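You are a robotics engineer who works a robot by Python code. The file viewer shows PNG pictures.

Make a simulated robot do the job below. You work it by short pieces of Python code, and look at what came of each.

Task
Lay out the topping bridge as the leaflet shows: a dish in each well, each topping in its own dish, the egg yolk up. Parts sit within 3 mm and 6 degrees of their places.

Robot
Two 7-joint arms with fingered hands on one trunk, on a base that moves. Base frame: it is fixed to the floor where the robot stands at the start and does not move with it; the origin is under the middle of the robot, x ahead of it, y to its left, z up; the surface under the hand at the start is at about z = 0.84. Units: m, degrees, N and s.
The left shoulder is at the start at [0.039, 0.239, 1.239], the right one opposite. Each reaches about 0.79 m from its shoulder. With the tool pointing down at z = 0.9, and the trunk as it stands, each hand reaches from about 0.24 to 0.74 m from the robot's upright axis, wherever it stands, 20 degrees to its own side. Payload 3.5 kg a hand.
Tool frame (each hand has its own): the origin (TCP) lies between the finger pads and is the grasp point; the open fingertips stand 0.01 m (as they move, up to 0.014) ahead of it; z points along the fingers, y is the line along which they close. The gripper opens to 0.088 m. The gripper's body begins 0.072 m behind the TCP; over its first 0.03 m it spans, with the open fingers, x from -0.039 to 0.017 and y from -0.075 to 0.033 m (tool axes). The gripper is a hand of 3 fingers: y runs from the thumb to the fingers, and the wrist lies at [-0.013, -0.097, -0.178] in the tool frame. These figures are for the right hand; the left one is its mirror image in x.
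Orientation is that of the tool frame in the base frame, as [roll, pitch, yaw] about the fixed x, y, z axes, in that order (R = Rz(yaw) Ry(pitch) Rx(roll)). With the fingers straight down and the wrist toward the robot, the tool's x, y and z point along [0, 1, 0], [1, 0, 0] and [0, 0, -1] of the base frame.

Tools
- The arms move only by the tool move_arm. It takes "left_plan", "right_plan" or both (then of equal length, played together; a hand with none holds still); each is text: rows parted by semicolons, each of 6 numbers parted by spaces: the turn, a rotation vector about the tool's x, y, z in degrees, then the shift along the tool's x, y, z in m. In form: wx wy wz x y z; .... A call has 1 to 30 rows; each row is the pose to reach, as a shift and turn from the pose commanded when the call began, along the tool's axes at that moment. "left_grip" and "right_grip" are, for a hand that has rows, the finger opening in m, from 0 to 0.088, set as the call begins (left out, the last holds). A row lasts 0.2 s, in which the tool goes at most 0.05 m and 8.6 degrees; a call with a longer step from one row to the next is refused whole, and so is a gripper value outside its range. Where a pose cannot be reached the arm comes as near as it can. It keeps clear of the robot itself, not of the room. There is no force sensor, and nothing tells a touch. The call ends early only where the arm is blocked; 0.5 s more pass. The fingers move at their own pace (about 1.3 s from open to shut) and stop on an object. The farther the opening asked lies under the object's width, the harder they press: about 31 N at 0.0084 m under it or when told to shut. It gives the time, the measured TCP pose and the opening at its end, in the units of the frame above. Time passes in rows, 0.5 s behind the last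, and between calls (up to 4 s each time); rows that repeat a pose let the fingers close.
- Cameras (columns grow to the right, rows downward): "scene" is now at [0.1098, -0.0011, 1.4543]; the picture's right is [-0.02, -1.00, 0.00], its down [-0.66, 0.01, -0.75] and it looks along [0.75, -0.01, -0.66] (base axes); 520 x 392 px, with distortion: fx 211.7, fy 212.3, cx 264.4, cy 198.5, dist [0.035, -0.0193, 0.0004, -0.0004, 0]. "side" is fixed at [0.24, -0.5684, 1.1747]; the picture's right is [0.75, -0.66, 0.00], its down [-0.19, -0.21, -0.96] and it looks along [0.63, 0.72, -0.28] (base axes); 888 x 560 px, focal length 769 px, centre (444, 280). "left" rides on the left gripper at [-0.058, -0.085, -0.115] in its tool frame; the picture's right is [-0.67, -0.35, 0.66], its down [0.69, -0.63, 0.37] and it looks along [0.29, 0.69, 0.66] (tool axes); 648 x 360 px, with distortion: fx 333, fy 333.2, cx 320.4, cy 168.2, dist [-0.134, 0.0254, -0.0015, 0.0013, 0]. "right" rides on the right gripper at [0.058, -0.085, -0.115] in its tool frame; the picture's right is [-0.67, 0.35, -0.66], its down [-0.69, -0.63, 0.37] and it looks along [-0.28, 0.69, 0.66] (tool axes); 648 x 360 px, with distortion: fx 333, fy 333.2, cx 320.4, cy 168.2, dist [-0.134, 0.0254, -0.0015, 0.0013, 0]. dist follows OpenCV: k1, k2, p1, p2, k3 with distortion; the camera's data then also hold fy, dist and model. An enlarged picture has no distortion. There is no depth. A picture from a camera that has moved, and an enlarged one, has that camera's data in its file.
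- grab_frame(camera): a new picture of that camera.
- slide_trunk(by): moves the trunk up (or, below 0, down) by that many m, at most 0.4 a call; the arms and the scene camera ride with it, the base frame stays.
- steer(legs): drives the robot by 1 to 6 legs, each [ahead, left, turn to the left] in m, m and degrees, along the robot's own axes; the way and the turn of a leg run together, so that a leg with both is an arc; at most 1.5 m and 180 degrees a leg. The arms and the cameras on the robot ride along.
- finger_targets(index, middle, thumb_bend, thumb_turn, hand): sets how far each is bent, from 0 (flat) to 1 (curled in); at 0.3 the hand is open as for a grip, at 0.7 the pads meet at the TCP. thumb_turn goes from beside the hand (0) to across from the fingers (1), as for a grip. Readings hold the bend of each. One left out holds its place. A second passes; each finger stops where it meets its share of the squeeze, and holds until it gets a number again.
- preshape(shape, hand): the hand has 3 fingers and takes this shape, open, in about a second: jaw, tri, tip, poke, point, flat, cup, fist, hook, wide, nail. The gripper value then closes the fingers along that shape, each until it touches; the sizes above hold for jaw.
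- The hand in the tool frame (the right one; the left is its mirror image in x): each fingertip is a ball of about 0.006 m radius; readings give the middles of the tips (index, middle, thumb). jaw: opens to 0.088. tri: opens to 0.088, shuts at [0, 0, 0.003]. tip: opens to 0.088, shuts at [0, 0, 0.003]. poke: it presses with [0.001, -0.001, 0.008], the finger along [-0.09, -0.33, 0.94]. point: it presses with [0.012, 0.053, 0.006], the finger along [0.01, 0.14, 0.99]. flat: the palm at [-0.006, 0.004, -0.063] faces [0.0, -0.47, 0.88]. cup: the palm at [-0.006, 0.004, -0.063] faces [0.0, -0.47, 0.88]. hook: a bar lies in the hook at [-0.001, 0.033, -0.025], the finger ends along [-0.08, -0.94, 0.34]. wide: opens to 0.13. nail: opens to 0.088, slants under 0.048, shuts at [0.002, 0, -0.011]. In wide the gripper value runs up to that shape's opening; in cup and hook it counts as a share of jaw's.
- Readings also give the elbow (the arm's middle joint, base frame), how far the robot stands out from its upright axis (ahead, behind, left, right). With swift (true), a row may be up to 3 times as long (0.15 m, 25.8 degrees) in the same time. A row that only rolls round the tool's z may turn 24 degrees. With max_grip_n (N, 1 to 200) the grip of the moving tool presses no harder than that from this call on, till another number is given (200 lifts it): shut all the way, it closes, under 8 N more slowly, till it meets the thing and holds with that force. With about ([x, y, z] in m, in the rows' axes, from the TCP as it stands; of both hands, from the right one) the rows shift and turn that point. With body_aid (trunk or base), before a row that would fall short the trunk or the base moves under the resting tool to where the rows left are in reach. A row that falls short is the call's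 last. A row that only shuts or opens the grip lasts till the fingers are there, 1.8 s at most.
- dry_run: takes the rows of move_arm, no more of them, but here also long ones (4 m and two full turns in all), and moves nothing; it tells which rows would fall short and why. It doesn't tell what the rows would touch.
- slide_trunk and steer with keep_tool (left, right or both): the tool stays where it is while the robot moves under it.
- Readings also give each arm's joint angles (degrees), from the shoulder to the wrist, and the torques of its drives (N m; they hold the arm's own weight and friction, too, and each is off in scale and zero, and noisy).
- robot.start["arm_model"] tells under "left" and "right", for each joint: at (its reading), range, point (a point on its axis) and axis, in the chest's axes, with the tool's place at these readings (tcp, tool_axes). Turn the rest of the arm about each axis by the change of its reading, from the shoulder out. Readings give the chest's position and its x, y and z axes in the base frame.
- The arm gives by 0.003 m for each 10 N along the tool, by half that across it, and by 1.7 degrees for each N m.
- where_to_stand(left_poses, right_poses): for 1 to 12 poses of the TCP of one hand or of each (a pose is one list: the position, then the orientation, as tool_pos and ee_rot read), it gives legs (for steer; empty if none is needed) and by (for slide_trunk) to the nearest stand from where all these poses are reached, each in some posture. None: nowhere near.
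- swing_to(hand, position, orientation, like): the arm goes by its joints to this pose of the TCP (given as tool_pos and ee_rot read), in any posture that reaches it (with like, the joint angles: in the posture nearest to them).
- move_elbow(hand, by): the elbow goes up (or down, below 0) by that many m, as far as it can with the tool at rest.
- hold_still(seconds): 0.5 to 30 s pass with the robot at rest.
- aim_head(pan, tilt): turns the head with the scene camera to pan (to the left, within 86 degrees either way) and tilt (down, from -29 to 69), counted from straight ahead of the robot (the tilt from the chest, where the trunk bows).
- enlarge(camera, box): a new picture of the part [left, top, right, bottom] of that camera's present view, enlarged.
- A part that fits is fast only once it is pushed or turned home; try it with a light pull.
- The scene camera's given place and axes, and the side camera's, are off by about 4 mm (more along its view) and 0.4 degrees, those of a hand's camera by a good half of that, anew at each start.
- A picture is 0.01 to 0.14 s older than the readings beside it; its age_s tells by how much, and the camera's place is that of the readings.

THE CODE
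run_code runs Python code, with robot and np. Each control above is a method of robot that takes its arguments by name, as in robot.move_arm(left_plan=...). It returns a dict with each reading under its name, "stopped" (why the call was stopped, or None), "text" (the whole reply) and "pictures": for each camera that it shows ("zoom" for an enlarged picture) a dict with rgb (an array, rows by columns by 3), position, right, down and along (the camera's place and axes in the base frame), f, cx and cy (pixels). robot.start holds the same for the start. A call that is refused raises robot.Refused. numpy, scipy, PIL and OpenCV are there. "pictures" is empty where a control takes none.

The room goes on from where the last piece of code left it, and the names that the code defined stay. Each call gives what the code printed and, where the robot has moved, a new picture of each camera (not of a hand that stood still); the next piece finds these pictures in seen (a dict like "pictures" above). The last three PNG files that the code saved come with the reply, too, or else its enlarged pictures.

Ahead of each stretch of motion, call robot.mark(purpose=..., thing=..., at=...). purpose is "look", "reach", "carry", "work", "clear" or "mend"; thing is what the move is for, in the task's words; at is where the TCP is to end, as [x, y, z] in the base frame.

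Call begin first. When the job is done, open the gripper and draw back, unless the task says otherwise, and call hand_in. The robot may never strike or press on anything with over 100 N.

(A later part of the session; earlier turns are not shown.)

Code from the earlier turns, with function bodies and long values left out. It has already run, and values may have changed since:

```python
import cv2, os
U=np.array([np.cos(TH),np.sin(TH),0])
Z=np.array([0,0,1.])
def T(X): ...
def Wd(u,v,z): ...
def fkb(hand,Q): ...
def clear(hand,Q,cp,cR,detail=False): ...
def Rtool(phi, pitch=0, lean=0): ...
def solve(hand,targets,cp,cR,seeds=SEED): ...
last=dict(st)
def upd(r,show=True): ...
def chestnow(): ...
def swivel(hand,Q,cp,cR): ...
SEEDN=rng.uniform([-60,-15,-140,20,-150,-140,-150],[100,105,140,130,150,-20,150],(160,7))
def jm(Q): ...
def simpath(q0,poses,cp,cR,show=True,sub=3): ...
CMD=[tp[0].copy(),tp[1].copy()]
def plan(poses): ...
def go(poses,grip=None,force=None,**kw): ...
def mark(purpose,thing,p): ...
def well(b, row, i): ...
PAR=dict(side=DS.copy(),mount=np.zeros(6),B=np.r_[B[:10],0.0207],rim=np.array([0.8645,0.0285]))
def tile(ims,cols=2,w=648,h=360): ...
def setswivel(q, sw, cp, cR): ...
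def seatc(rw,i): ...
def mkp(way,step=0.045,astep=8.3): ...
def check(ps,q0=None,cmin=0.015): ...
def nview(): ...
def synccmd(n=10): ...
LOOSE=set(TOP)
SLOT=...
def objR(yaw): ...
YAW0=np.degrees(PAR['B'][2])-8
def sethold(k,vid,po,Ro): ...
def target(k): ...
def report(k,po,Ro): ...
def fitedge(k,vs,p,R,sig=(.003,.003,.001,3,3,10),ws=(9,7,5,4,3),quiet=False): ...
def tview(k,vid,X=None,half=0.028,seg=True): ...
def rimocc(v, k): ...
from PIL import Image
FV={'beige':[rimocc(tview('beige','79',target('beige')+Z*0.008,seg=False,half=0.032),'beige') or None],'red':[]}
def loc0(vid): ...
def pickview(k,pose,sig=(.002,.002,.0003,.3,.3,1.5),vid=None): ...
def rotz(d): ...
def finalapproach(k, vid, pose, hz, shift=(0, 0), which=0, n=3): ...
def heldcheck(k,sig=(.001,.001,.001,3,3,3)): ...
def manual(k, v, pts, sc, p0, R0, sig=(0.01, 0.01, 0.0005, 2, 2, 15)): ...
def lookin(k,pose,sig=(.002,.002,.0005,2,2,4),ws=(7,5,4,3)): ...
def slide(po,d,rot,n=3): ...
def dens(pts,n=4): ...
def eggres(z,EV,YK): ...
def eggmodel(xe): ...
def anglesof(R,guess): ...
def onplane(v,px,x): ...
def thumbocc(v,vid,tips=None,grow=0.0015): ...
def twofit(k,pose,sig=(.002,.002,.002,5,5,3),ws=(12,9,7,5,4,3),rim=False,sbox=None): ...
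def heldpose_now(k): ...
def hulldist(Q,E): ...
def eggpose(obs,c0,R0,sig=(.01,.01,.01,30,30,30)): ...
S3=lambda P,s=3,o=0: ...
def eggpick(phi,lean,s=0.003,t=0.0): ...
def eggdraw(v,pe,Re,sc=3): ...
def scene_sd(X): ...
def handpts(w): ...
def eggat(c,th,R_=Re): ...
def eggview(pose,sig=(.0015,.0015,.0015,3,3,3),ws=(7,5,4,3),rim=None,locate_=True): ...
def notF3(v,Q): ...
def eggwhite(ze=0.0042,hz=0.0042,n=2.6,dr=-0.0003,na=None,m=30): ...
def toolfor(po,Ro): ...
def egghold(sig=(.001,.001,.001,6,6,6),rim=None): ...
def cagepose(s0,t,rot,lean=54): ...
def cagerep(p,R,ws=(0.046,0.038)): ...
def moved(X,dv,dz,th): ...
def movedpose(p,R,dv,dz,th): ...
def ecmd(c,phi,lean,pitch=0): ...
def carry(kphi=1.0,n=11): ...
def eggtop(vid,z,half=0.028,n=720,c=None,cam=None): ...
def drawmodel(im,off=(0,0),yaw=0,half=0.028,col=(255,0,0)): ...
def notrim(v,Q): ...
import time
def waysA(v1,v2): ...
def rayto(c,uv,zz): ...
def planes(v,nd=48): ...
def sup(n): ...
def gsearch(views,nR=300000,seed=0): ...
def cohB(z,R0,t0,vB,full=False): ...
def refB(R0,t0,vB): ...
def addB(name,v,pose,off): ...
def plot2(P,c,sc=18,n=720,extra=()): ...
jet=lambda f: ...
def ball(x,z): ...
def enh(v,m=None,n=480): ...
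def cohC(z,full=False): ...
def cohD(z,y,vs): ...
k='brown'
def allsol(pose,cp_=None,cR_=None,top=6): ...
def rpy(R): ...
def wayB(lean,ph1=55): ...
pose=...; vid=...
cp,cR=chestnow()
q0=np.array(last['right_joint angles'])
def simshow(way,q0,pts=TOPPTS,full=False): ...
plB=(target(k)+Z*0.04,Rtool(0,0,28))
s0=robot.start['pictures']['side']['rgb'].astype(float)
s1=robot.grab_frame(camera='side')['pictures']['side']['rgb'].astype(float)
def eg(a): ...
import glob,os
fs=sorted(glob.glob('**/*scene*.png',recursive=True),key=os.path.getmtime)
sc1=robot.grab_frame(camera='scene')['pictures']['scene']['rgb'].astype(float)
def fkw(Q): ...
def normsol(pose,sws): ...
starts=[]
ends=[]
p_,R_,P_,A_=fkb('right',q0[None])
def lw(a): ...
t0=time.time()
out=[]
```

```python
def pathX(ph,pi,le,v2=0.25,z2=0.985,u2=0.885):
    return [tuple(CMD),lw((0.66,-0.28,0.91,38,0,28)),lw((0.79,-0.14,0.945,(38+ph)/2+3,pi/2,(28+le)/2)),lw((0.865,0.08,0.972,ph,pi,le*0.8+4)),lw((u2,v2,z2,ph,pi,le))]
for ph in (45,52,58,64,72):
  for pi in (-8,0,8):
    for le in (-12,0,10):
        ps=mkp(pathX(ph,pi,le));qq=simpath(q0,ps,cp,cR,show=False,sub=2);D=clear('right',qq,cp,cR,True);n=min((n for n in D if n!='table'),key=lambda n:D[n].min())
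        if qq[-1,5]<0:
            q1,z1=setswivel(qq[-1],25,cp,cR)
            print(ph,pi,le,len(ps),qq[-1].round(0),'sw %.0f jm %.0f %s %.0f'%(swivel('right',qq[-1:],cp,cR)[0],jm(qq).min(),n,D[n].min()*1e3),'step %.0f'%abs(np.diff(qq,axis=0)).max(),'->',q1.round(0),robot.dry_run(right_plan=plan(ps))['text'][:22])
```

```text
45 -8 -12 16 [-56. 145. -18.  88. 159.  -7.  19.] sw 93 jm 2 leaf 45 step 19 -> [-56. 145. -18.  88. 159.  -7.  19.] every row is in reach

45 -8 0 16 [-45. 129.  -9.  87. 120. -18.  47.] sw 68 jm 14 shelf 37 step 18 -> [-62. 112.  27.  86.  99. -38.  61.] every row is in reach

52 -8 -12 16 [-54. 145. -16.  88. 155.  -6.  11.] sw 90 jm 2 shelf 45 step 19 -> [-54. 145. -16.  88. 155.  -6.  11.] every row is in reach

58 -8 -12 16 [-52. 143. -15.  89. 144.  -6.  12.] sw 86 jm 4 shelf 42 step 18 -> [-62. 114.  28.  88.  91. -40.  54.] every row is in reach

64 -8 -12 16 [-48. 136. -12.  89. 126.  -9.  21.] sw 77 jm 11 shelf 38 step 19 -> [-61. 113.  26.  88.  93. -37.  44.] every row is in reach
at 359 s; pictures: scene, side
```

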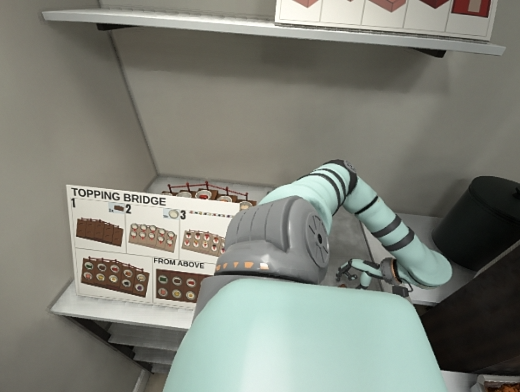

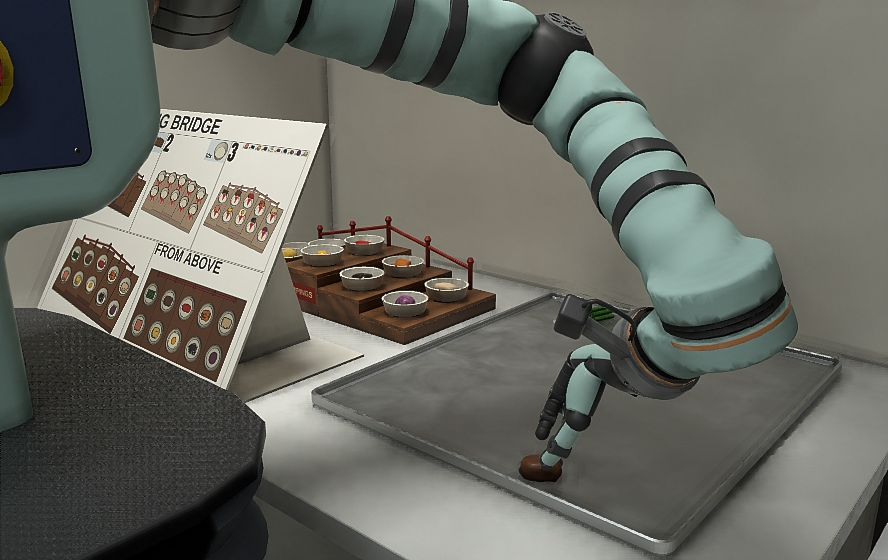

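```python
starts=[]
for ph,le in ((60,0),(45,10),(30,20),(75,0),(45,0),(20,28),(30,0)):
    for v2,z2 in ((0.08,1.02),(0.16,1.02),(0.22,1.02),(0.16,1.06)):
        w=[tuple(CMD),lw((0.66,-0.28,0.91,38,0,28)),lw((0.79,-0.14,0.955,(38+ph)/2,0,(28+le)/2)),lw((0.875,v2,z2,ph,0,le))]
        ps=mkp(w);qq=simpath(q0,ps,cp,cR,show=False,sub=2);D=clear('right',qq,cp,cR,True);n=min((n for n in D if n!='table'),key=lambda n:D[n].min())
        if jm(qq).min()>6 and D[n].min()>0.02: starts.append(((v2,z2,ph,le),qq[-1],D[n].min()))
print(len(starts));ends=[]
for v2,z2 in ((0.20,1.02),(0.27,1.0),(0.27,1.04),(0.33,1.04)):
    for ph,le in ((0,28),(20,20),(40,10),(58,0)):
        for q in normsol(lw((0.89,v2,z2,ph,0,le)),(10,25,40,55)): ends.append(((v2,z2,ph,le),q))
print(len(ends));out=[]
for s_,qa,c0 in starts:
    for e,qb in ends:
        Q=qa+(qb-qa)*np.linspace(0,1,20)[:,None];p,R=fkw(Q);a,b=p[0],p[-1];t=np.clip((p-a)@(b-a)/((b-a)@(b-a)+1e-9),0,1);dev=np.linalg.norm(p-a-t[:,None]*(b-a),axis=1).max()
        if dev<0.13:
            D=clear('right',Q,cp,cR,True);n=min(D,key=lambda n:D[n].min());out.append((dev,s_,qa.round(0),round(c0,3),e,qb.round(0),swivel('right',qb[None],cp,cR)[0],p[:,2].min(),n,D[n].min()))
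for o in sorted([o for o in out if o[-1]>0.02],key=lambda o:o[0])[:16]: print('%.3f'%o[0],*o[1:6],'sw %.0f zmin %.3f %s %.3f'%o[6:])
```

```text
16
30
0.008 (0.22, 1.02, 60, 0) [-20. 134. -40. 101.  75.   7.  67.] 0.034 (0.33, 1.04, 20, 20) [  6. 105. -26.  89.  79. -48. 108.] sw 27 zmin 1.020 shelf 0.033
0.010 (0.22, 1.02, 60, 0) [-20. 134. -40. 101.  75.   7.  67.] 0.034 (0.33, 1.04, 58, 0) [  4.  94.  -9.  81.  93. -57.  46.] sw 10 zmin 1.020 shelf 0.033
0.010 (0.22, 1.02, 45, 10) [-11. 131. -46. 103. 115.   3.  43.] 0.033 (0.33, 1.04, 58, 0) [ 14. 101. -29.  81.  97. -48.  45.] sw 21 zmin 1.018 shelf 0.031
0.011 (0.22, 1.02, 60, 0) [-20. 134. -40. 101.  75.   7.  67.] 0.034 (0.33, 1.04, 40, 10) [ -1.  94.  -5.  83.  87. -58.  71.] sw 10 zmin 1.017 shelf 0.034
0.014 (0.22, 1.02, 60, 0) [-20. 134. -40. 101.  75.   7.  67.] 0.034 (0.33, 1.04, 0, 28) [ 10. 103. -29.  95.  69. -62. 144.] sw 25 zmin 1.014 shelf 0.035
0.015 (0.22, 1.02, 75, 0) [-22. 133. -40.  96.  49.  21.  74.] 0.027 (0.33, 1.04, 20, 20) [ -7.  94.  -1.  89.  76. -60. 104.] sw 11 zmin 1.015 shelf 0.029
0.015 (0.16, 1.02, 60, 0) [ -2. 135. -62. 109.  86.  11.  47.] 0.036 (0.33, 1.04, 58, 0) [ 14. 101. -29.  81.  97. -48.  45.] sw 21 zmin 1.014 shelf 0.030
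0.016 (0.22, 1.02, 60, 0) [-20. 134. -40. 101.  75.   7.  67.] 0.034 (0.33, 1.04, 40, 10) [  9. 103. -25.  84.  91. -47.  71.] sw 23 zmin 1.020 shelf 0.031
0.017 (0.22, 1.02, 45, 10) [-11. 131. -46. 103. 115.   3.  43.] 0.033 (0.33, 1.04, 40, 10) [  9. 103. -25.  84.  91. -47.  71.] sw 23 zmin 1.017 shelf 0.032
0.018 (0.16, 1.02, 60, 0) [ -2. 135. -62. 109.  86.  11.  47.] 0.036 (0.33, 1.04, 40, 10) [  9. 103. -25.  84.  91. -47.  71.] sw 23 zmin 1.011 shelf 0.031
0.018 (0.22, 1.02, 75, 0) [-22. 133. -40.  96.  49.  21.  74.] 0.027 (0.33, 1.04, 0, 28) [ 10. 103. -29.  95.  69. -62. 144.] sw 25 zmin 1.019 shelf 0.029
0.019 (0.22, 1.02, 75, 0) [-22. 133. -40.  96.  49.  21.  74.] 0.027 (0.33, 1.04, 20, 20) [  6. 105. -26.  89.  79. -48. 108.] sw 27 zmin 1.020 shelf 0.028
0.019 (0.22, 1.02, 75, 0) [-22. 133. -40.  96.  49.  21.  74.] 0.027 (0.33, 1.04, 40, 10) [ -1.  94.  -5.  83.  87. -58.  71.] sw 10 zmin 1.020 shelf 0.029
0.020 (0.16, 1.02, 45, 10) [  1. 134. -65. 109.  98.  12.  50.] 0.035 (0.33, 1.04, 58, 0) [ 14. 101. -29.  81.  97. -48.  45.] sw 21 zmin 1.009 shelf 0.031
0.020 (0.16, 1.02, 75, 0) [ -9. 134. -60. 103.  57.  27.  57.] 0.028 (0.33, 1.04, 20, 20) [  6. 105. -26.  89.  79. -48. 108.] sw 27 zmin 1.010 shelf 0.027
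0.021 (0.22, 1.02, 75, 0) [-22. 133. -40.  96.  49.  21.  74.] 0.027 (0.27, 1.0, 58, 0) [-48. 107.  17.  88.  92. -31.  47.] sw 36 zmin 0.990 shelf 0.029
at 359 s; pictures: none, as the robot has not moved
```

```python
finalapproach(k,vid,pose,0.0116,which=1)
vid,pose=pickview(k,pose)
```

```text
move [ -1.9   0.2 -15.8]
3 rows; pred q [ -33.   68. -115.   95.   48.  136.  -23.] sw 170 jm 28 {'table': 0.011} every row is in reach
t 360.1 stop None | TCP(uvz) [ 0.6293 -0.2938  0.8594] phi 38.0 zax [-0.289  0.37  -0.883] w 0.0315 | q [-33.2, 68.1, -114.6, 94.5, 47.2, 136.0, -23.4] elb [ 0.733 -0.206  1.15 ] chest z 1.2375
EXTRA {"right joints allow a turn about the tool's z of": [130.0, -210.0]}
   err mm [-0.1  0.4  1.9] deg [-0.  0. -0.] swivel 170 leaf 0.127 tips [[0.0002, 0.0217, 0.0041], [-0.0063, -0.0032, -0.0397], [0.0002, -0.0225, 0.0019]]
view 164 no bridge in view; true-cmd [ 0.1  1.2 -0.3]
  edge fit brown d(uvz) mm [ 0.4  0.7 -0. ] rot [-0.   0.  -0.3] | n 119 med 0.16 mean 0.03 sd [0.2 0.2 0.3] [0.3 0.3 1. ]
tips in object frame [[21.2, 1.6, 10.7], [-23.0, -0.3, 12.7]] object in tool frame [-0.2  0.5  2.4]
at 360 s; pictures: scene, right, side, z1.png
```

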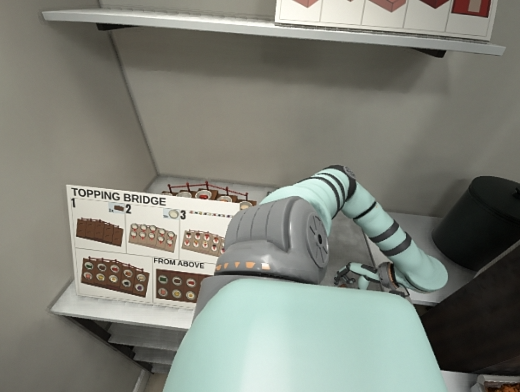

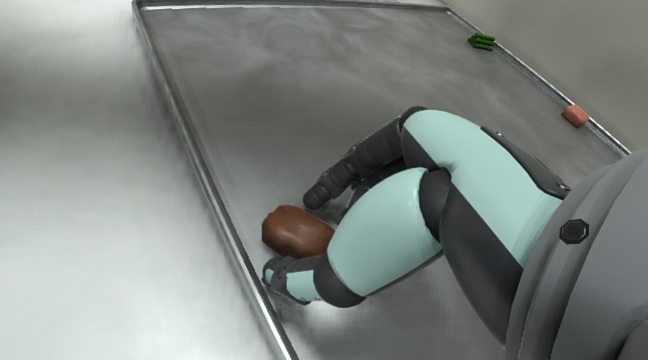

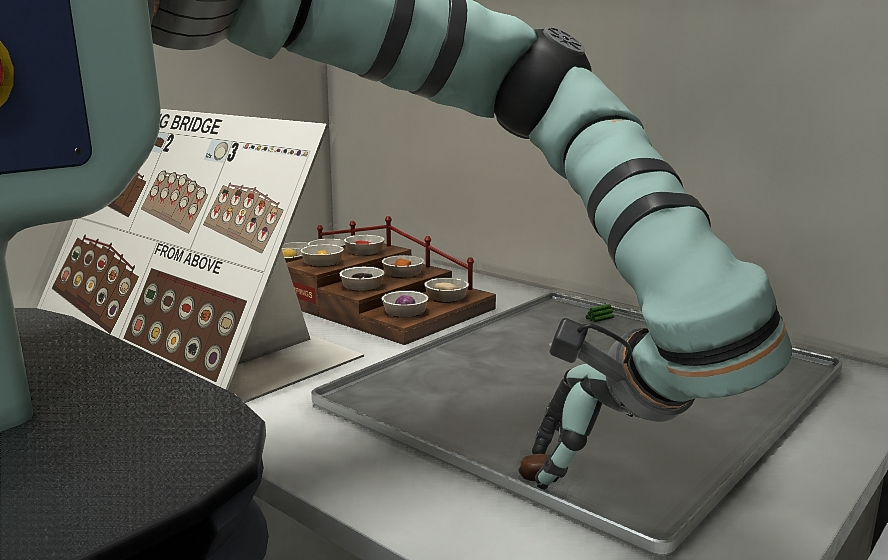

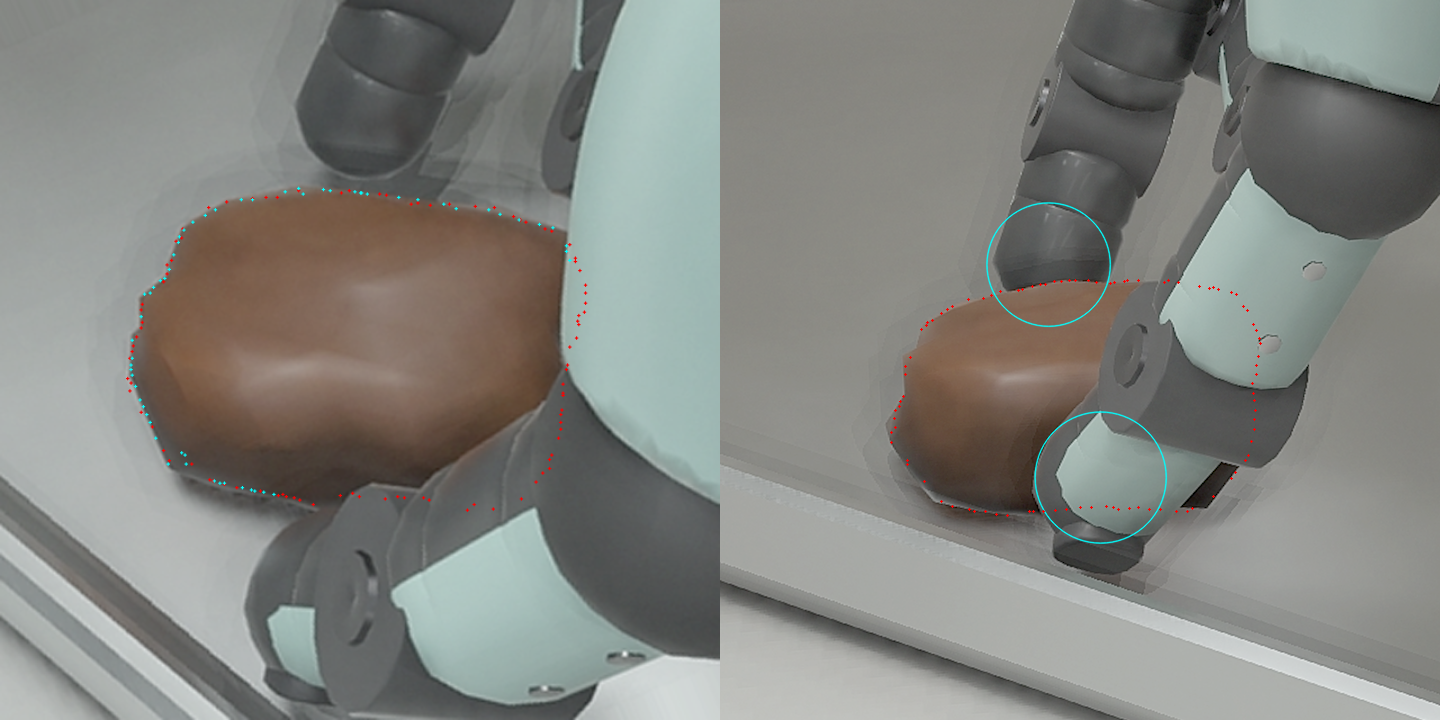

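```python
p5=CMD[0]-Z*0.0014+pose[1][:,0]*0.0008-pose[1][:,1]*0.0004
go([(p5,CMD[1])]*5,grip=0.0,force=2.5)
vid=nview();loc0(vid)
v=thumbocc(tview(k,vid,pose[0]+Z*0.008,seg=False),vid);pz,Rz_,ims=fitedge(k,[v],*pose,sig=(.002,.002,.0003,1,1,3))
sethold(k,vid,pz,Rz_)
mark('carry','brown topping',target(k)+Z*0.025)
go([(p5+Z*h+U*h*0.3,CMD[1]) for h in (0.004,0.013,0.026)])
vid,pose2=heldcheck(k);sethold(k,vid,*pose2)
```

```text
t 361.6 stop None | TCP(uvz) [ 0.6298 -0.2939  0.8566] phi 38.0 zax [-0.289  0.37  -0.883] w 0.0206 | q [-32.9, 68.0, -114.7, 94.3, 47.6, 135.8, -23.1] elb [ 0.731 -0.204  1.149] chest z 1.2375
EXTRA {"right joints allow a turn about the tool's z of": [130.0, -210.0]}
   err mm [-0.5  0.2  0.5] deg [-0.  0. -0.] swivel 170 leaf 0.127 tips [[-0.0001, 0.0143, 0.0033], [-0.0079, -0.0028, -0.0433], [-0.0002, -0.0187, 0.0019]]
view 165 no bridge in view; true-cmd [-0.2  1.3  0.1]
  edge fit brown d(uvz) mm [-0.8  0.5  0. ] rot [-0.2 -0.   0.6] | n 111 med 0.16 mean -0.01 sd [0.2 0.3 0.3] [1.  1.  1.3]
in hand: base centre [-4.6 -0.4 12.5] a-axis angle -0.6 up [ 0.471  0.002 -0.882]
t 362.5 stop None | TCP(uvz) [ 0.6379 -0.2928  0.8821] phi 38.0 zax [-0.287  0.37  -0.884] w 0.0197 | q [-35.2, 72.1, -113.7, 97.6, 43.9, 136.8, -24.0] elb [ 0.741 -0.2    1.172] chest z 1.2376
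EXTRA {"right joints allow a turn about the tool's z of": [120.0, -210.0]}
   err mm [-0.2  1.2  0. ] deg [-0.1 -0.1 -0. ] swivel 168 leaf 0.129 tips [[-0.0001, 0.0143, 0.0033], [-0.0079, -0.0028, -0.0433], [0.0005, -0.0187, 0.0035]]
view 166 [-0.2  0.2  0.1 -0.7 -0.6  0.2] n 20 med 0.29 inl 1.0 | true-cmd uvz [-1.4  1.5 -1.5] [ 0.03 -0.17 -0.09] {}
  edge fit brown d(uvz) mm [-0.  -0.   0.1] rot [-0.7 -0.1 -0.2] | n 113 med 0.17 mean -0.01 sd [0.3 0.5 0.8] [2.2 2.6 1.6]
tips in object frame [[14.8, -0.2, 10.3], [-18.2, -0.1, 10.1]]
in hand: base centre [-4.6 -0.5 12.4] a-axis angle -0.9 up [ 0.481  0.008 -0.877]
at 363 s; pictures: scene, right, side, z1.png
```

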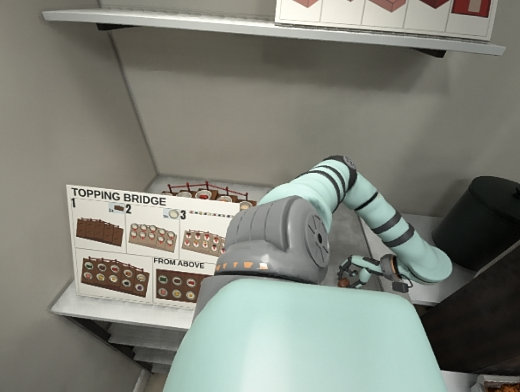

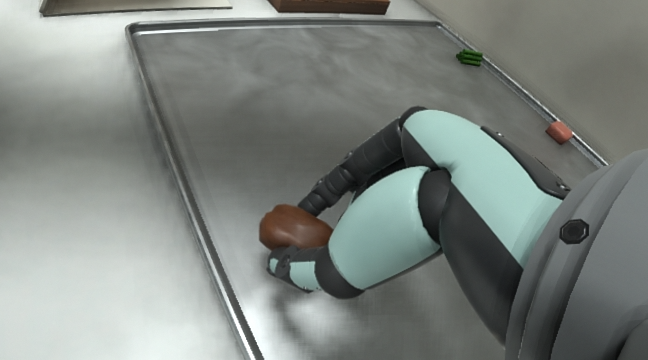

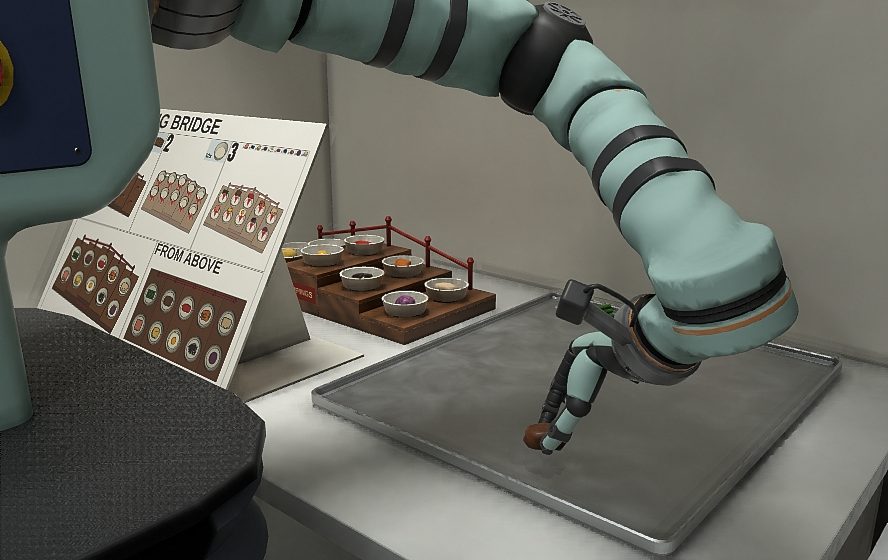

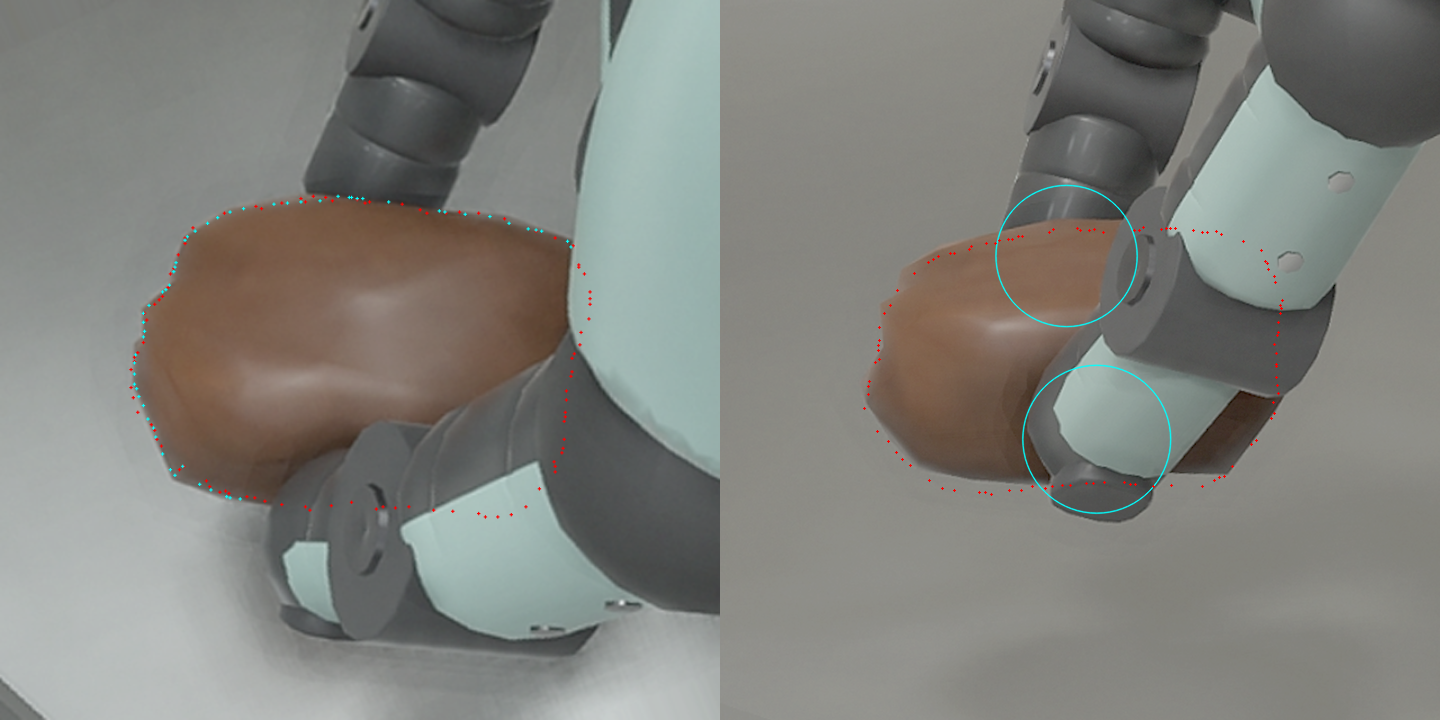

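```python
LOOSE.discard(k);cp,cR=chestnow();q0=np.array(last['right_joint angles'])
w=[tuple(CMD),lw((0.67,-0.272,0.912,39,0,27)),lw((0.79,-0.13,0.955,47,0,16)),lw((0.872,0.14,1.0,55,0,4))]
ps,qq=simshow(w,q0)
if check(ps,cmin=0.025):
    mark('carry','brown topping',target(k)+Z*0.025);r=go(ps)
```

```text
[ 0.654 -0.284  0.899] [ -34.   77. -115.  101.   43.  136.  -23.] sw 166 jm 28 pillar 115 err 0.0 elb [ 0.75 -0.19  1.19]
   [ 0.744 -0.199  0.94 ] [ -15.  102. -125.  112.   56.  114.   -4.] sw 147 jm 22 shelf 70 err 0.0 elb [ 0.77 -0.1   1.28]
   [ 0.811 -0.085  0.965] [  -3.  125. -111.  118.   72.   72.   18.] sw 114 jm 22 shelf 54 err 0.1 elb [ 0.74 -0.07  1.39]
   [0.855 0.04  0.987] [ -1. 134. -87. 117.  85.  39.  32.] sw 91 jm 13 shelf 41 err 0.1 elb [ 0.71 -0.06  1.43]
   [0.872 0.14  1.   ] [  0. 133. -67. 110.  96.  15.  38.] sw 76 jm 14 shelf 35 err 0.1 elb [ 0.72 -0.05  1.42]
   [0.872 0.14  1.   ] [  0. 133. -67. 110.  96.  15.  38.] sw 76 jm 14 shelf 35 err 0.1 elb [ 0.72 -0.05  1.42]
13 rows; pred q [  0. 133. -67. 110.  96.  15.  38.] sw 76 jm 13 {'leaf': 0.058, 'shelf': 0.035, 'table': 0.052} every row is in reach
t 366.1 stop None | TCP(uvz) [0.8722 0.141  0.9991] phi 55.2 zax [-0.061  0.044 -0.997] w 0.0196 | q [-3.0, 133.4, -66.3, 110.4, 94.3, 18.1, 39.1] elb [ 0.711 -0.037  1.421] chest z 1.2371
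EXTRA {"right joints allow a turn about the tool's z of": [0.0, 0.0]}
   err mm [ 0.2  1.  -0.9] deg [-0.09  0.3  -0.2 ] swivel 78 leaf 0.071 tips [[-0.0001, 0.0143, 0.0033], [-0.0079, -0.0028, -0.0433], [0.0005, -0.0187, 0.0035]]
at 366 s; pictures: scene, right, side
```

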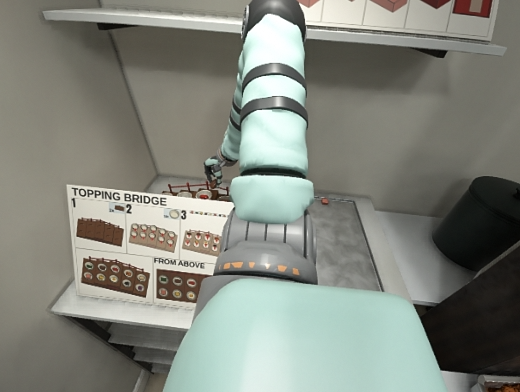

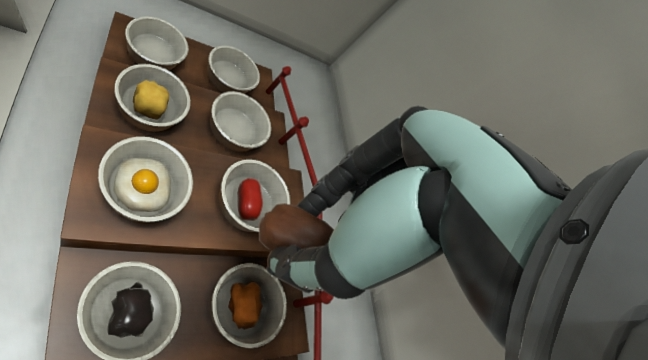

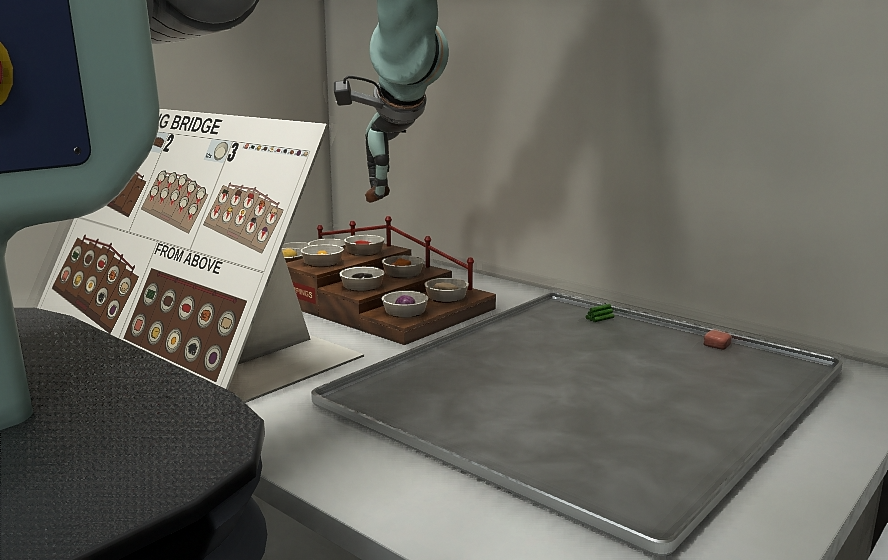

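```python
vid=nview();ob=loc0(vid);ims=[]
for kk in ('black','orange','red','yellow'):
    v=tview(kk,vid,target(kk)+Z*0.008,seg=False,half=0.032);thumbocc(v,vid);rimocc(v,kk)
    po,Ro,im=fitedge(kk,[v],target(kk),objR(YAW0),sig=(.002,.002,.0002,.5,.5,5),ws=(9,7,5,4,3));report(kk,po,Ro);ims+=im;FV.setdefault(kk,[]).append(v)
    print('   rel well',(T(po-well(PAR['B'],*SLOT[kk]))*1e3).round(1)[:2],'rel dish',(T(po-seatc(*SLOT[kk]))*1e3).round(1)[:2])
tile(ims,2,640,640).save('z1.png')
qa=np.array(last['right_joint angles']);cp,cR=chestnow();out=[]
for u2,v2,z2 in ((0.894,0.274,0.985),(0.894,0.274,1.0),(0.894,0.274,1.02),(0.88,0.274,1.0),(0.91,0.274,1.0),(0.894,0.30,1.0)):
    for ph,le in ((0,28),(12,24),(25,18)):
        for qb in normsol(lw((u2,v2,z2,ph,0,le)),(0,10,20,30)):
            Q=qa+(qb-qa)*np.linspace(0,1,20)[:,None];p,R=fkw(Q);a,b=p[0],p[-1];t=np.clip((p-a)@(b-a)/((b-a)@(b-a)+1e-9),0,1);dev=np.linalg.norm(p-a-t[:,None]*(b-a),axis=1).max()
            D=clear('right',Q,cp,cR,True);out.append((dev,(u2,v2,z2,ph,le),qb.round(0),swivel('right',qb[None],cp,cR)[0],p[:,2].min(),D['leaf'].min(),D['shelf'].min(),jm(Q).min()))
for o in sorted(out,key=lambda o:o[0])[:24]: print('%.3f'%o[0],*o[1:3],'sw %.0f zmin %.3f leaf %.3f shelf %.3f jm %.0f'%o[3:])
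```

```text
view 167 [-0.1  0.3 -0.4  0.   1.3 -0.5] n 969 med 0.22 inl 0.99 | true-cmd uvz [-0.9  1.4 -2.3] [-0.07  0.16 -0.13] {'sB0': [0.6, -0.2], 'sB1': [-0.9, 0.6], 'sB2': [0.5, -0.8], 'sB3': [0.0, 0.4], 'sF0': [-0.7, -0.1], 'sF1': [0.5, 0.8], 'sF2': [0.2, -0.7], 'sF3': [-0.4, -1.1]}
  edge fit black d(uvz) mm [ 0.9 -0.5 -0. ] rot [ 0.   0.1 -3.5] | n 164 med 0.22 mean 0.16 sd [0.1 0.1 0.2] [0.5 0.5 0.9]
>> black off target (uvz mm) [ 0.9 -0.5 -0. ] yaw -3.5 up [ 0.001 -0.001  1.   ]
   rel well [ 0.7 -1. ] rel dish [1.  0.1]
  edge fit orange d(uvz) mm [-0.5  0.4 -0. ] rot [-0.1  0.1  2.7] | n 174 med 0.21 mean 0.09 sd [0.2 0.1 0.2] [0.5 0.5 1.1]
>> orange off target (uvz mm) [-0.5  0.4 -0. ] yaw 2.7 up [0.002 0.001 1.   ]
   rel well [-0.5  0.6] rel dish [-0.5  0.2]
  edge fit red d(uvz) mm [-1.2 -0.6 -0. ] rot [-0.1 -0.  -1.8] | n 168 med 0.17 mean 0.12 sd [0.1 0.2 0.2] [0.5 0.5 1. ]
>> red off target (uvz mm) [-1.2 -0.6 -0. ] yaw -1.8 up [-0.     0.002  1.   ]
   rel well [-0.9 -1. ] rel dish [-1.5 -0.2]
  edge fit yellow d(uvz) mm [-0.6  0.3  0. ] rot [-0.  -0.1  1.9] | n 192 med 0.12 mean -0.02 sd [0.1 0.2 0.2] [0.5 0.5 1.4]
>> yellow off target (uvz mm) [-0.6  0.2  0. ] yaw 1.9 up [-0.001  0.     1.   ]
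   rel well [-0.4  0.7] rel dish [-0.9 -0.2]
0.061 (0.894, 0.3, 1.0, 0, 28) [ -6. 103. -20.  97.  61. -56. 150.] sw 31 zmin 0.955 leaf 0.056 shelf 0.035 jm 14
0.062 (0.894, 0.3, 1.0, 25, 18) [-20. 100.  -3.  90.  73. -43. 102.] sw 26 zmin 0.962 leaf 0.051 shelf 0.035 jm 14
0.071 (0.894, 0.3, 1.0, 12, 24) [-20. 100.  -4.  94.  64. -49. 127.] sw 26 zmin 0.954 leaf 0.047 shelf 0.035 jm 14
0.075 (0.894, 0.274, 0.985, 25, 18) [-37. 101.   8.  93.  68. -37. 106.] sw 31 zmin 0.947 leaf 0.045 shelf 0.035 jm 14
0.077 (0.894, 0.3, 1.0, 25, 18) [-20.  94.   3.  90.  73. -50.  99.] sw 17 zmin 0.955 leaf 0.041 shelf 0.035 jm 14
0.078 (0.894, 0.274, 0.985, 12, 24) [-40. 105.   7.  96.  57. -41. 136.] sw 36 zmin 0.942 leaf 0.045 shelf 0.035 jm 14
0.081 (0.91, 0.274, 1.0, 25, 18) [-41. 101.  14.  89.  75. -37.  98.] sw 31 zmin 0.953 leaf 0.049 shelf 0.035 jm 14
0.084 (0.894, 0.3, 1.0, 12, 24) [-20.  95.   2.  94.  65. -54. 124.] sw 19 zmin 0.948 leaf 0.039 shelf 0.035 jm 14
0.085 (0.894, 0.3, 1.0, 25, 18) [-19.  90.   6.  90.  72. -54.  97.] sw 11 zmin 0.952 leaf 0.036 shelf 0.035 jm 14
0.085 (0.894, 0.3, 1.0, 0, 28) [-15.  95.  -4.  97.  61. -63. 145.] sw 19 zmin 0.944 leaf 0.041 shelf 0.035 jm 14
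0.086 (0.894, 0.274, 0.985, 25, 18) [-33.  96.  10.  93.  69. -44. 102.] sw 23 zmin 0.942 leaf 0.039 shelf 0.035 jm 14
0.088 (0.91, 0.274, 1.0, 12, 24) [-47. 104.  16.  93.  63. -40. 128.] sw 35 zmin 0.946 leaf 0.046 shelf 0.035 jm 14
0.088 (0.894, 0.274, 1.0, 25, 18) [-45. 101.  18.  93.  71. -39. 104.] sw 30 zmin 0.947 leaf 0.038 shelf 0.035 jm 14
0.090 (0.894, 0.274, 1.0, 0, 28) [-49. 107.  17.  99.  58. -51. 155.] sw 37 zmin 0.940 leaf 0.040 shelf 0.035 jm 14
0.091 (0.894, 0.274, 1.0, 25, 18) [-42.  99.  17.  93.  71. -42. 103.] sw 27 zmin 0.946 leaf 0.037 shelf 0.035 jm 14
0.095 (0.88, 0.274, 1.0, 0, 28) [-50. 107.  18. 102.  57. -54. 157.] sw 36 zmin 0.936 leaf 0.033 shelf 0.035 jm 14
0.097 (0.894, 0.274, 0.985, 12, 24) [-33.  95.   9.  97.  60. -50. 127.] sw 23 zmin 0.934 leaf 0.036 shelf 0.035 jm 14
0.097 (0.88, 0.274, 1.0, 25, 18) [-42.  98.  19.  96.  69. -45. 106.] sw 25 zmin 0.941 leaf 0.027 shelf 0.035 jm 14
0.097 (0.894, 0.274, 1.0, 12, 24) [-46. 102.  18.  97.  61. -45. 130.] sw 31 zmin 0.940 leaf 0.036 shelf 0.035 jm 14
0.097 (0.88, 0.274, 1.0, 25, 18) [-41.  97.  19.  96.  69. -45. 106.] sw 24 zmin 0.941 leaf 0.027 shelf 0.035 jm 14
0.099 (0.894, 0.3, 1.0, 25, 18) [-16.  83.  11.  90.  71. -62.  94.] sw 1 zmin 0.947 leaf 0.026 shelf 0.035 jm 14
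0.101 (0.894, 0.3, 1.0, 12, 24) [-18.  87.   8.  94.  64. -62. 119.] sw 8 zmin 0.942 leaf 0.028 shelf 0.035 jm 14
0.102 (0.91, 0.274, 1.0, 25, 18) [-30.  90.  15.  90.  74. -50.  93.] sw 14 zmin 0.947 leaf 0.037 shelf 0.035 jm 14
0.103 (0.88, 0.274, 1.0, 12, 24) [-44. 100.  18. 100.  61. -49. 132.] sw 28 zmin 0.935 leaf 0.027 shelf 0.035 jm 14
at 366 s; pictures: z1.png
```

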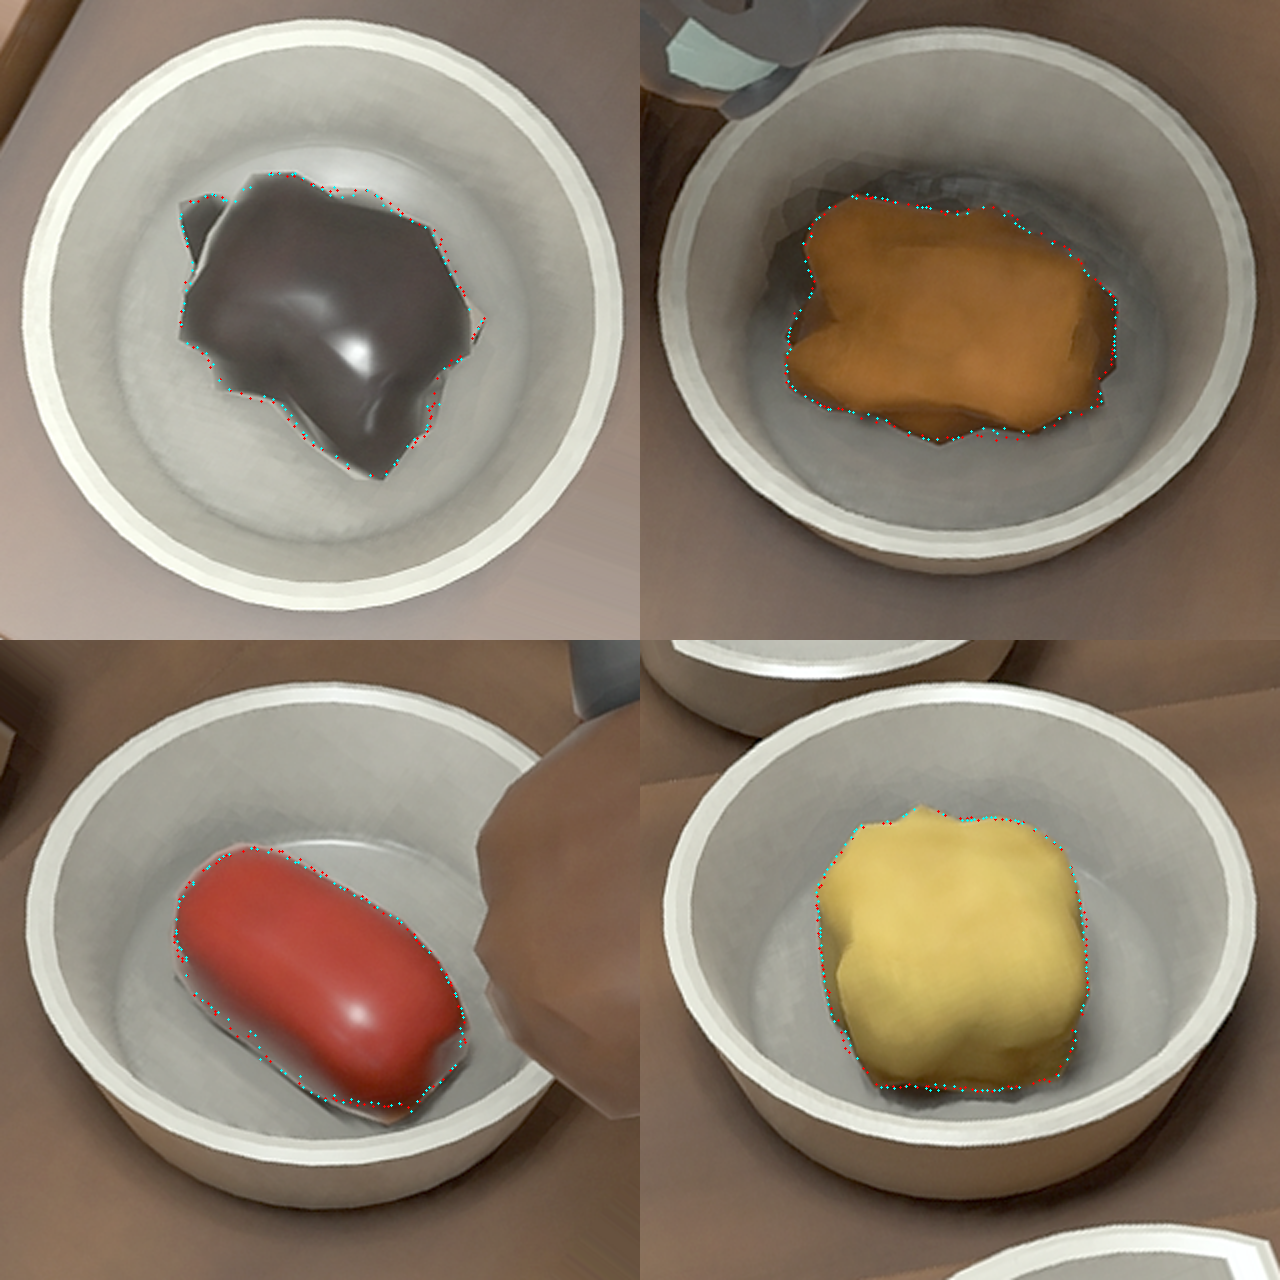

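```python
out=[]
for u2,v2,z2 in ((0.89,0.30,1.03),(0.89,0.315,1.02),(0.89,0.315,1.04),(0.89,0.30,1.05),(0.875,0.31,1.03)):
    for ph,le in ((0,28),(15,24),(30,16)):
        for qb in normsol(lw((u2,v2,z2,ph,0,le)),(18,25,32)):
            Q=qa+(qb-qa)*np.linspace(0,1,20)[:,None];p,R=fkw(Q);a,b=p[0],p[-1];t=np.clip((p-a)@(b-a)/((b-a)@(b-a)+1e-9),0,1);dev=np.linalg.norm(p-a-t[:,None]*(b-a),axis=1).max()
            D=clear('right',Q,cp,cR,True);out.append((dev,(u2,v2,z2,ph,le),qb.round(0),swivel('right',qb[None],cp,cR)[0],p[:,2].min(),T(p)[:,0].max(),D['leaf'].min(),D['shelf'].min(),jm(Q).min()))
out=sorted(out,key=lambda o:o[0])
for o in out[:16]:
    e=o[1];ps=mkp([lw((e[0],e[1],e[2],e[3],0,e[4])),(plB[0]+Z*0.025,Rtool(1,0,28)),plB,(plB[0]-Z*0.016,plB[1])]);qq=simpath(o[2],ps,cp,cR,show=False,sub=2);D=clear('right',qq,cp,cR,True)
    print('%.3f'%o[0],*o[1:3],'sw %.0f zmin %.3f umax %.3f leaf %.3f shelf %.3f jm %.0f'%o[3:],'| then',qq[-1].round(0),'sw %.0f leaf %.3f'%(swivel('right',qq[-1:],cp,cR)[0],D['leaf'].min()))
```

```text
0.030 (0.89, 0.315, 1.02, 30, 16) [  2. 107. -28.  89.  82. -38.  93.] sw 33 zmin 0.985 umax 0.890 leaf 0.069 shelf 0.034 jm 14 | then [ -2.  92. -32.  94.  43. -53. 158.] sw 30 leaf 0.058
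0.039 (0.89, 0.315, 1.04, 30, 16) [-13. 110. -12.  89.  87. -38.  90.] sw 34 zmin 0.988 umax 0.890 leaf 0.066 shelf 0.035 jm 14 | then [ -8.  88. -23.  94.  44. -56. 154.] sw 24 leaf 0.058
0.049 (0.89, 0.315, 1.02, 15, 24) [ -8. 107. -18.  93.  69. -43. 124.] sw 33 zmin 0.975 umax 0.890 leaf 0.060 shelf 0.035 jm 14 | then [ -8.  88. -22.  94.  44. -56. 153.] sw 23 leaf 0.056
0.054 (0.89, 0.315, 1.02, 30, 16) [-13. 101.  -6.  88.  81. -46.  91.] sw 23 zmin 0.973 umax 0.890 leaf 0.054 shelf 0.035 jm 14 | then [-13.  81. -11.  93.  44. -60. 146.] sw 13 leaf 0.058
0.055 (0.89, 0.315, 1.04, 0, 28) [ -0. 108. -23.  98.  68. -58. 147.] sw 31 zmin 0.975 umax 0.890 leaf 0.059 shelf 0.035 jm 14 | then [ -4.  91. -29.  94.  43. -54. 157.] sw 28 leaf 0.055
0.058 (0.875, 0.31, 1.03, 0, 28) [ -2. 108. -23. 101.  66. -59. 152.] sw 32 zmin 0.969 umax 0.875 leaf 0.051 shelf 0.035 jm 14 | then [ -4.  91. -29.  94.  43. -54. 157.] sw 28 leaf 0.054
0.059 (0.89, 0.315, 1.02, 0, 28) [ -0. 104. -22.  97.  65. -59. 147.] sw 28 zmin 0.965 umax 0.890 leaf 0.056 shelf 0.035 jm 14 | then [ -5.  90. -27.  94.  44. -54. 156.] sw 27 leaf 0.056
0.060 (0.875, 0.31, 1.03, 30, 16) [-33. 108.   9.  91.  81. -40.  96.] sw 32 zmin 0.973 umax 0.875 leaf 0.043 shelf 0.035 jm 14 | then [-13.  80.  -9.  93.  44. -61. 144.] sw 11 leaf 0.058
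0.062 (0.875, 0.31, 1.03, 30, 16) [-29. 106.   7.  92.  81. -42.  96.] sw 30 zmin 0.972 umax 0.875 leaf 0.042 shelf 0.035 jm 14 | then [-13.  79.  -8.  93.  44. -61. 144.] sw 10 leaf 0.058
0.066 (0.89, 0.315, 1.02, 30, 16) [-14.  96.   0.  88.  80. -51.  89.] sw 16 zmin 0.967 umax 0.890 leaf 0.045 shelf 0.035 jm 14 | then [-14.  76.  -4.  93.  44. -63. 141.] sw 6 leaf 0.055
0.068 (0.89, 0.315, 1.04, 0, 28) [-11. 105. -10.  97.  69. -61. 145.] sw 27 zmin 0.969 umax 0.890 leaf 0.049 shelf 0.035 jm 14 | then [-10.  86. -18.  93.  44. -57. 151.] sw 20 leaf 0.055
0.071 (0.89, 0.315, 1.02, 0, 28) [ -7. 100. -12.  96.  65. -63. 145.] sw 23 zmin 0.959 umax 0.890 leaf 0.047 shelf 0.035 jm 14 | then [-10.  86. -17.  93.  44. -57. 151.] sw 19 leaf 0.056
0.072 (0.89, 0.315, 1.02, 15, 24) [-18. 100.  -2.  93.  69. -50. 120.] sw 23 zmin 0.963 umax 0.890 leaf 0.044 shelf 0.035 jm 14 | then [-13.  80. -10.  93.  44. -60. 145.] sw 12 leaf 0.056
0.075 (0.89, 0.3, 1.03, 30, 16) [-49. 107.  23.  89.  83. -38.  92.] sw 33 zmin 0.967 umax 0.890 leaf 0.042 shelf 0.035 jm 14 | then [-64. 125.  24.  94.  37. -41. 170.] sw 52 leaf 0.032
0.076 (0.89, 0.315, 1.02, 0, 28) [ -9.  98.  -9.  96.  65. -64. 144.] sw 20 zmin 0.956 umax 0.890 leaf 0.044 shelf 0.035 jm 14 | then [-11.  84. -15.  93.  44. -58. 149.] sw 17 leaf 0.056
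0.077 (0.89, 0.315, 1.04, 15, 24) [-49. 110.  23.  91.  73. -42. 122.] sw 35 zmin 0.968 umax 0.890 leaf 0.042 shelf 0.035 jm 14 | then [-64. 125.  24.  94.  37. -41. 170.] sw 52 leaf 0.032
at 366 s; pictures: none, as the robot has not moved
```

```python
qb,_=setswivel(out[0][2],27,cp,cR);e=lw((0.89,0.315,1.02,30,0,16));print(qb.round(0))
Q=qa+(qb-qa)*np.linspace(0,1,20)[:,None];p,R=fkw(Q);print(T(p)[::3].round(3),{n:round(float(v.min()),3) for n,v in clear('right',Q,cp,cR,True).items() if v.min()<0.07})
mark('carry','brown topping',target(k)+Z*0.025)
try:
    r=upd(robot.swing_to(hand='right',position=e[0].round(4).tolist(),orientation=rpy(e[1]),like=qb.round(1).tolist()))
    print(r['stopped'],r['text'][:200]);CMD[0],CMD[1]=e[0].copy(),e[1].copy();synccmd()
    print('swivel',swivel('right',np.array(last['right_joint angles'])[None],*chestnow()))
except robot.Refused as ex: print('refused',ex)
```

```text
[-11. 103. -11.  88.  81. -43.  92.]
[[0.873 0.138 1.   ]
 [0.861 0.174 0.985]
 [0.854 0.208 0.977]
 [0.851 0.241 0.977]
 [0.855 0.27  0.984]
 [0.866 0.294 0.996]
 [0.884 0.31  1.013]] {'leaf': 0.059, 'shelf': 0.035}
refused it found no way there; nothing moved
at 366 s; pictures: scene, side
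```

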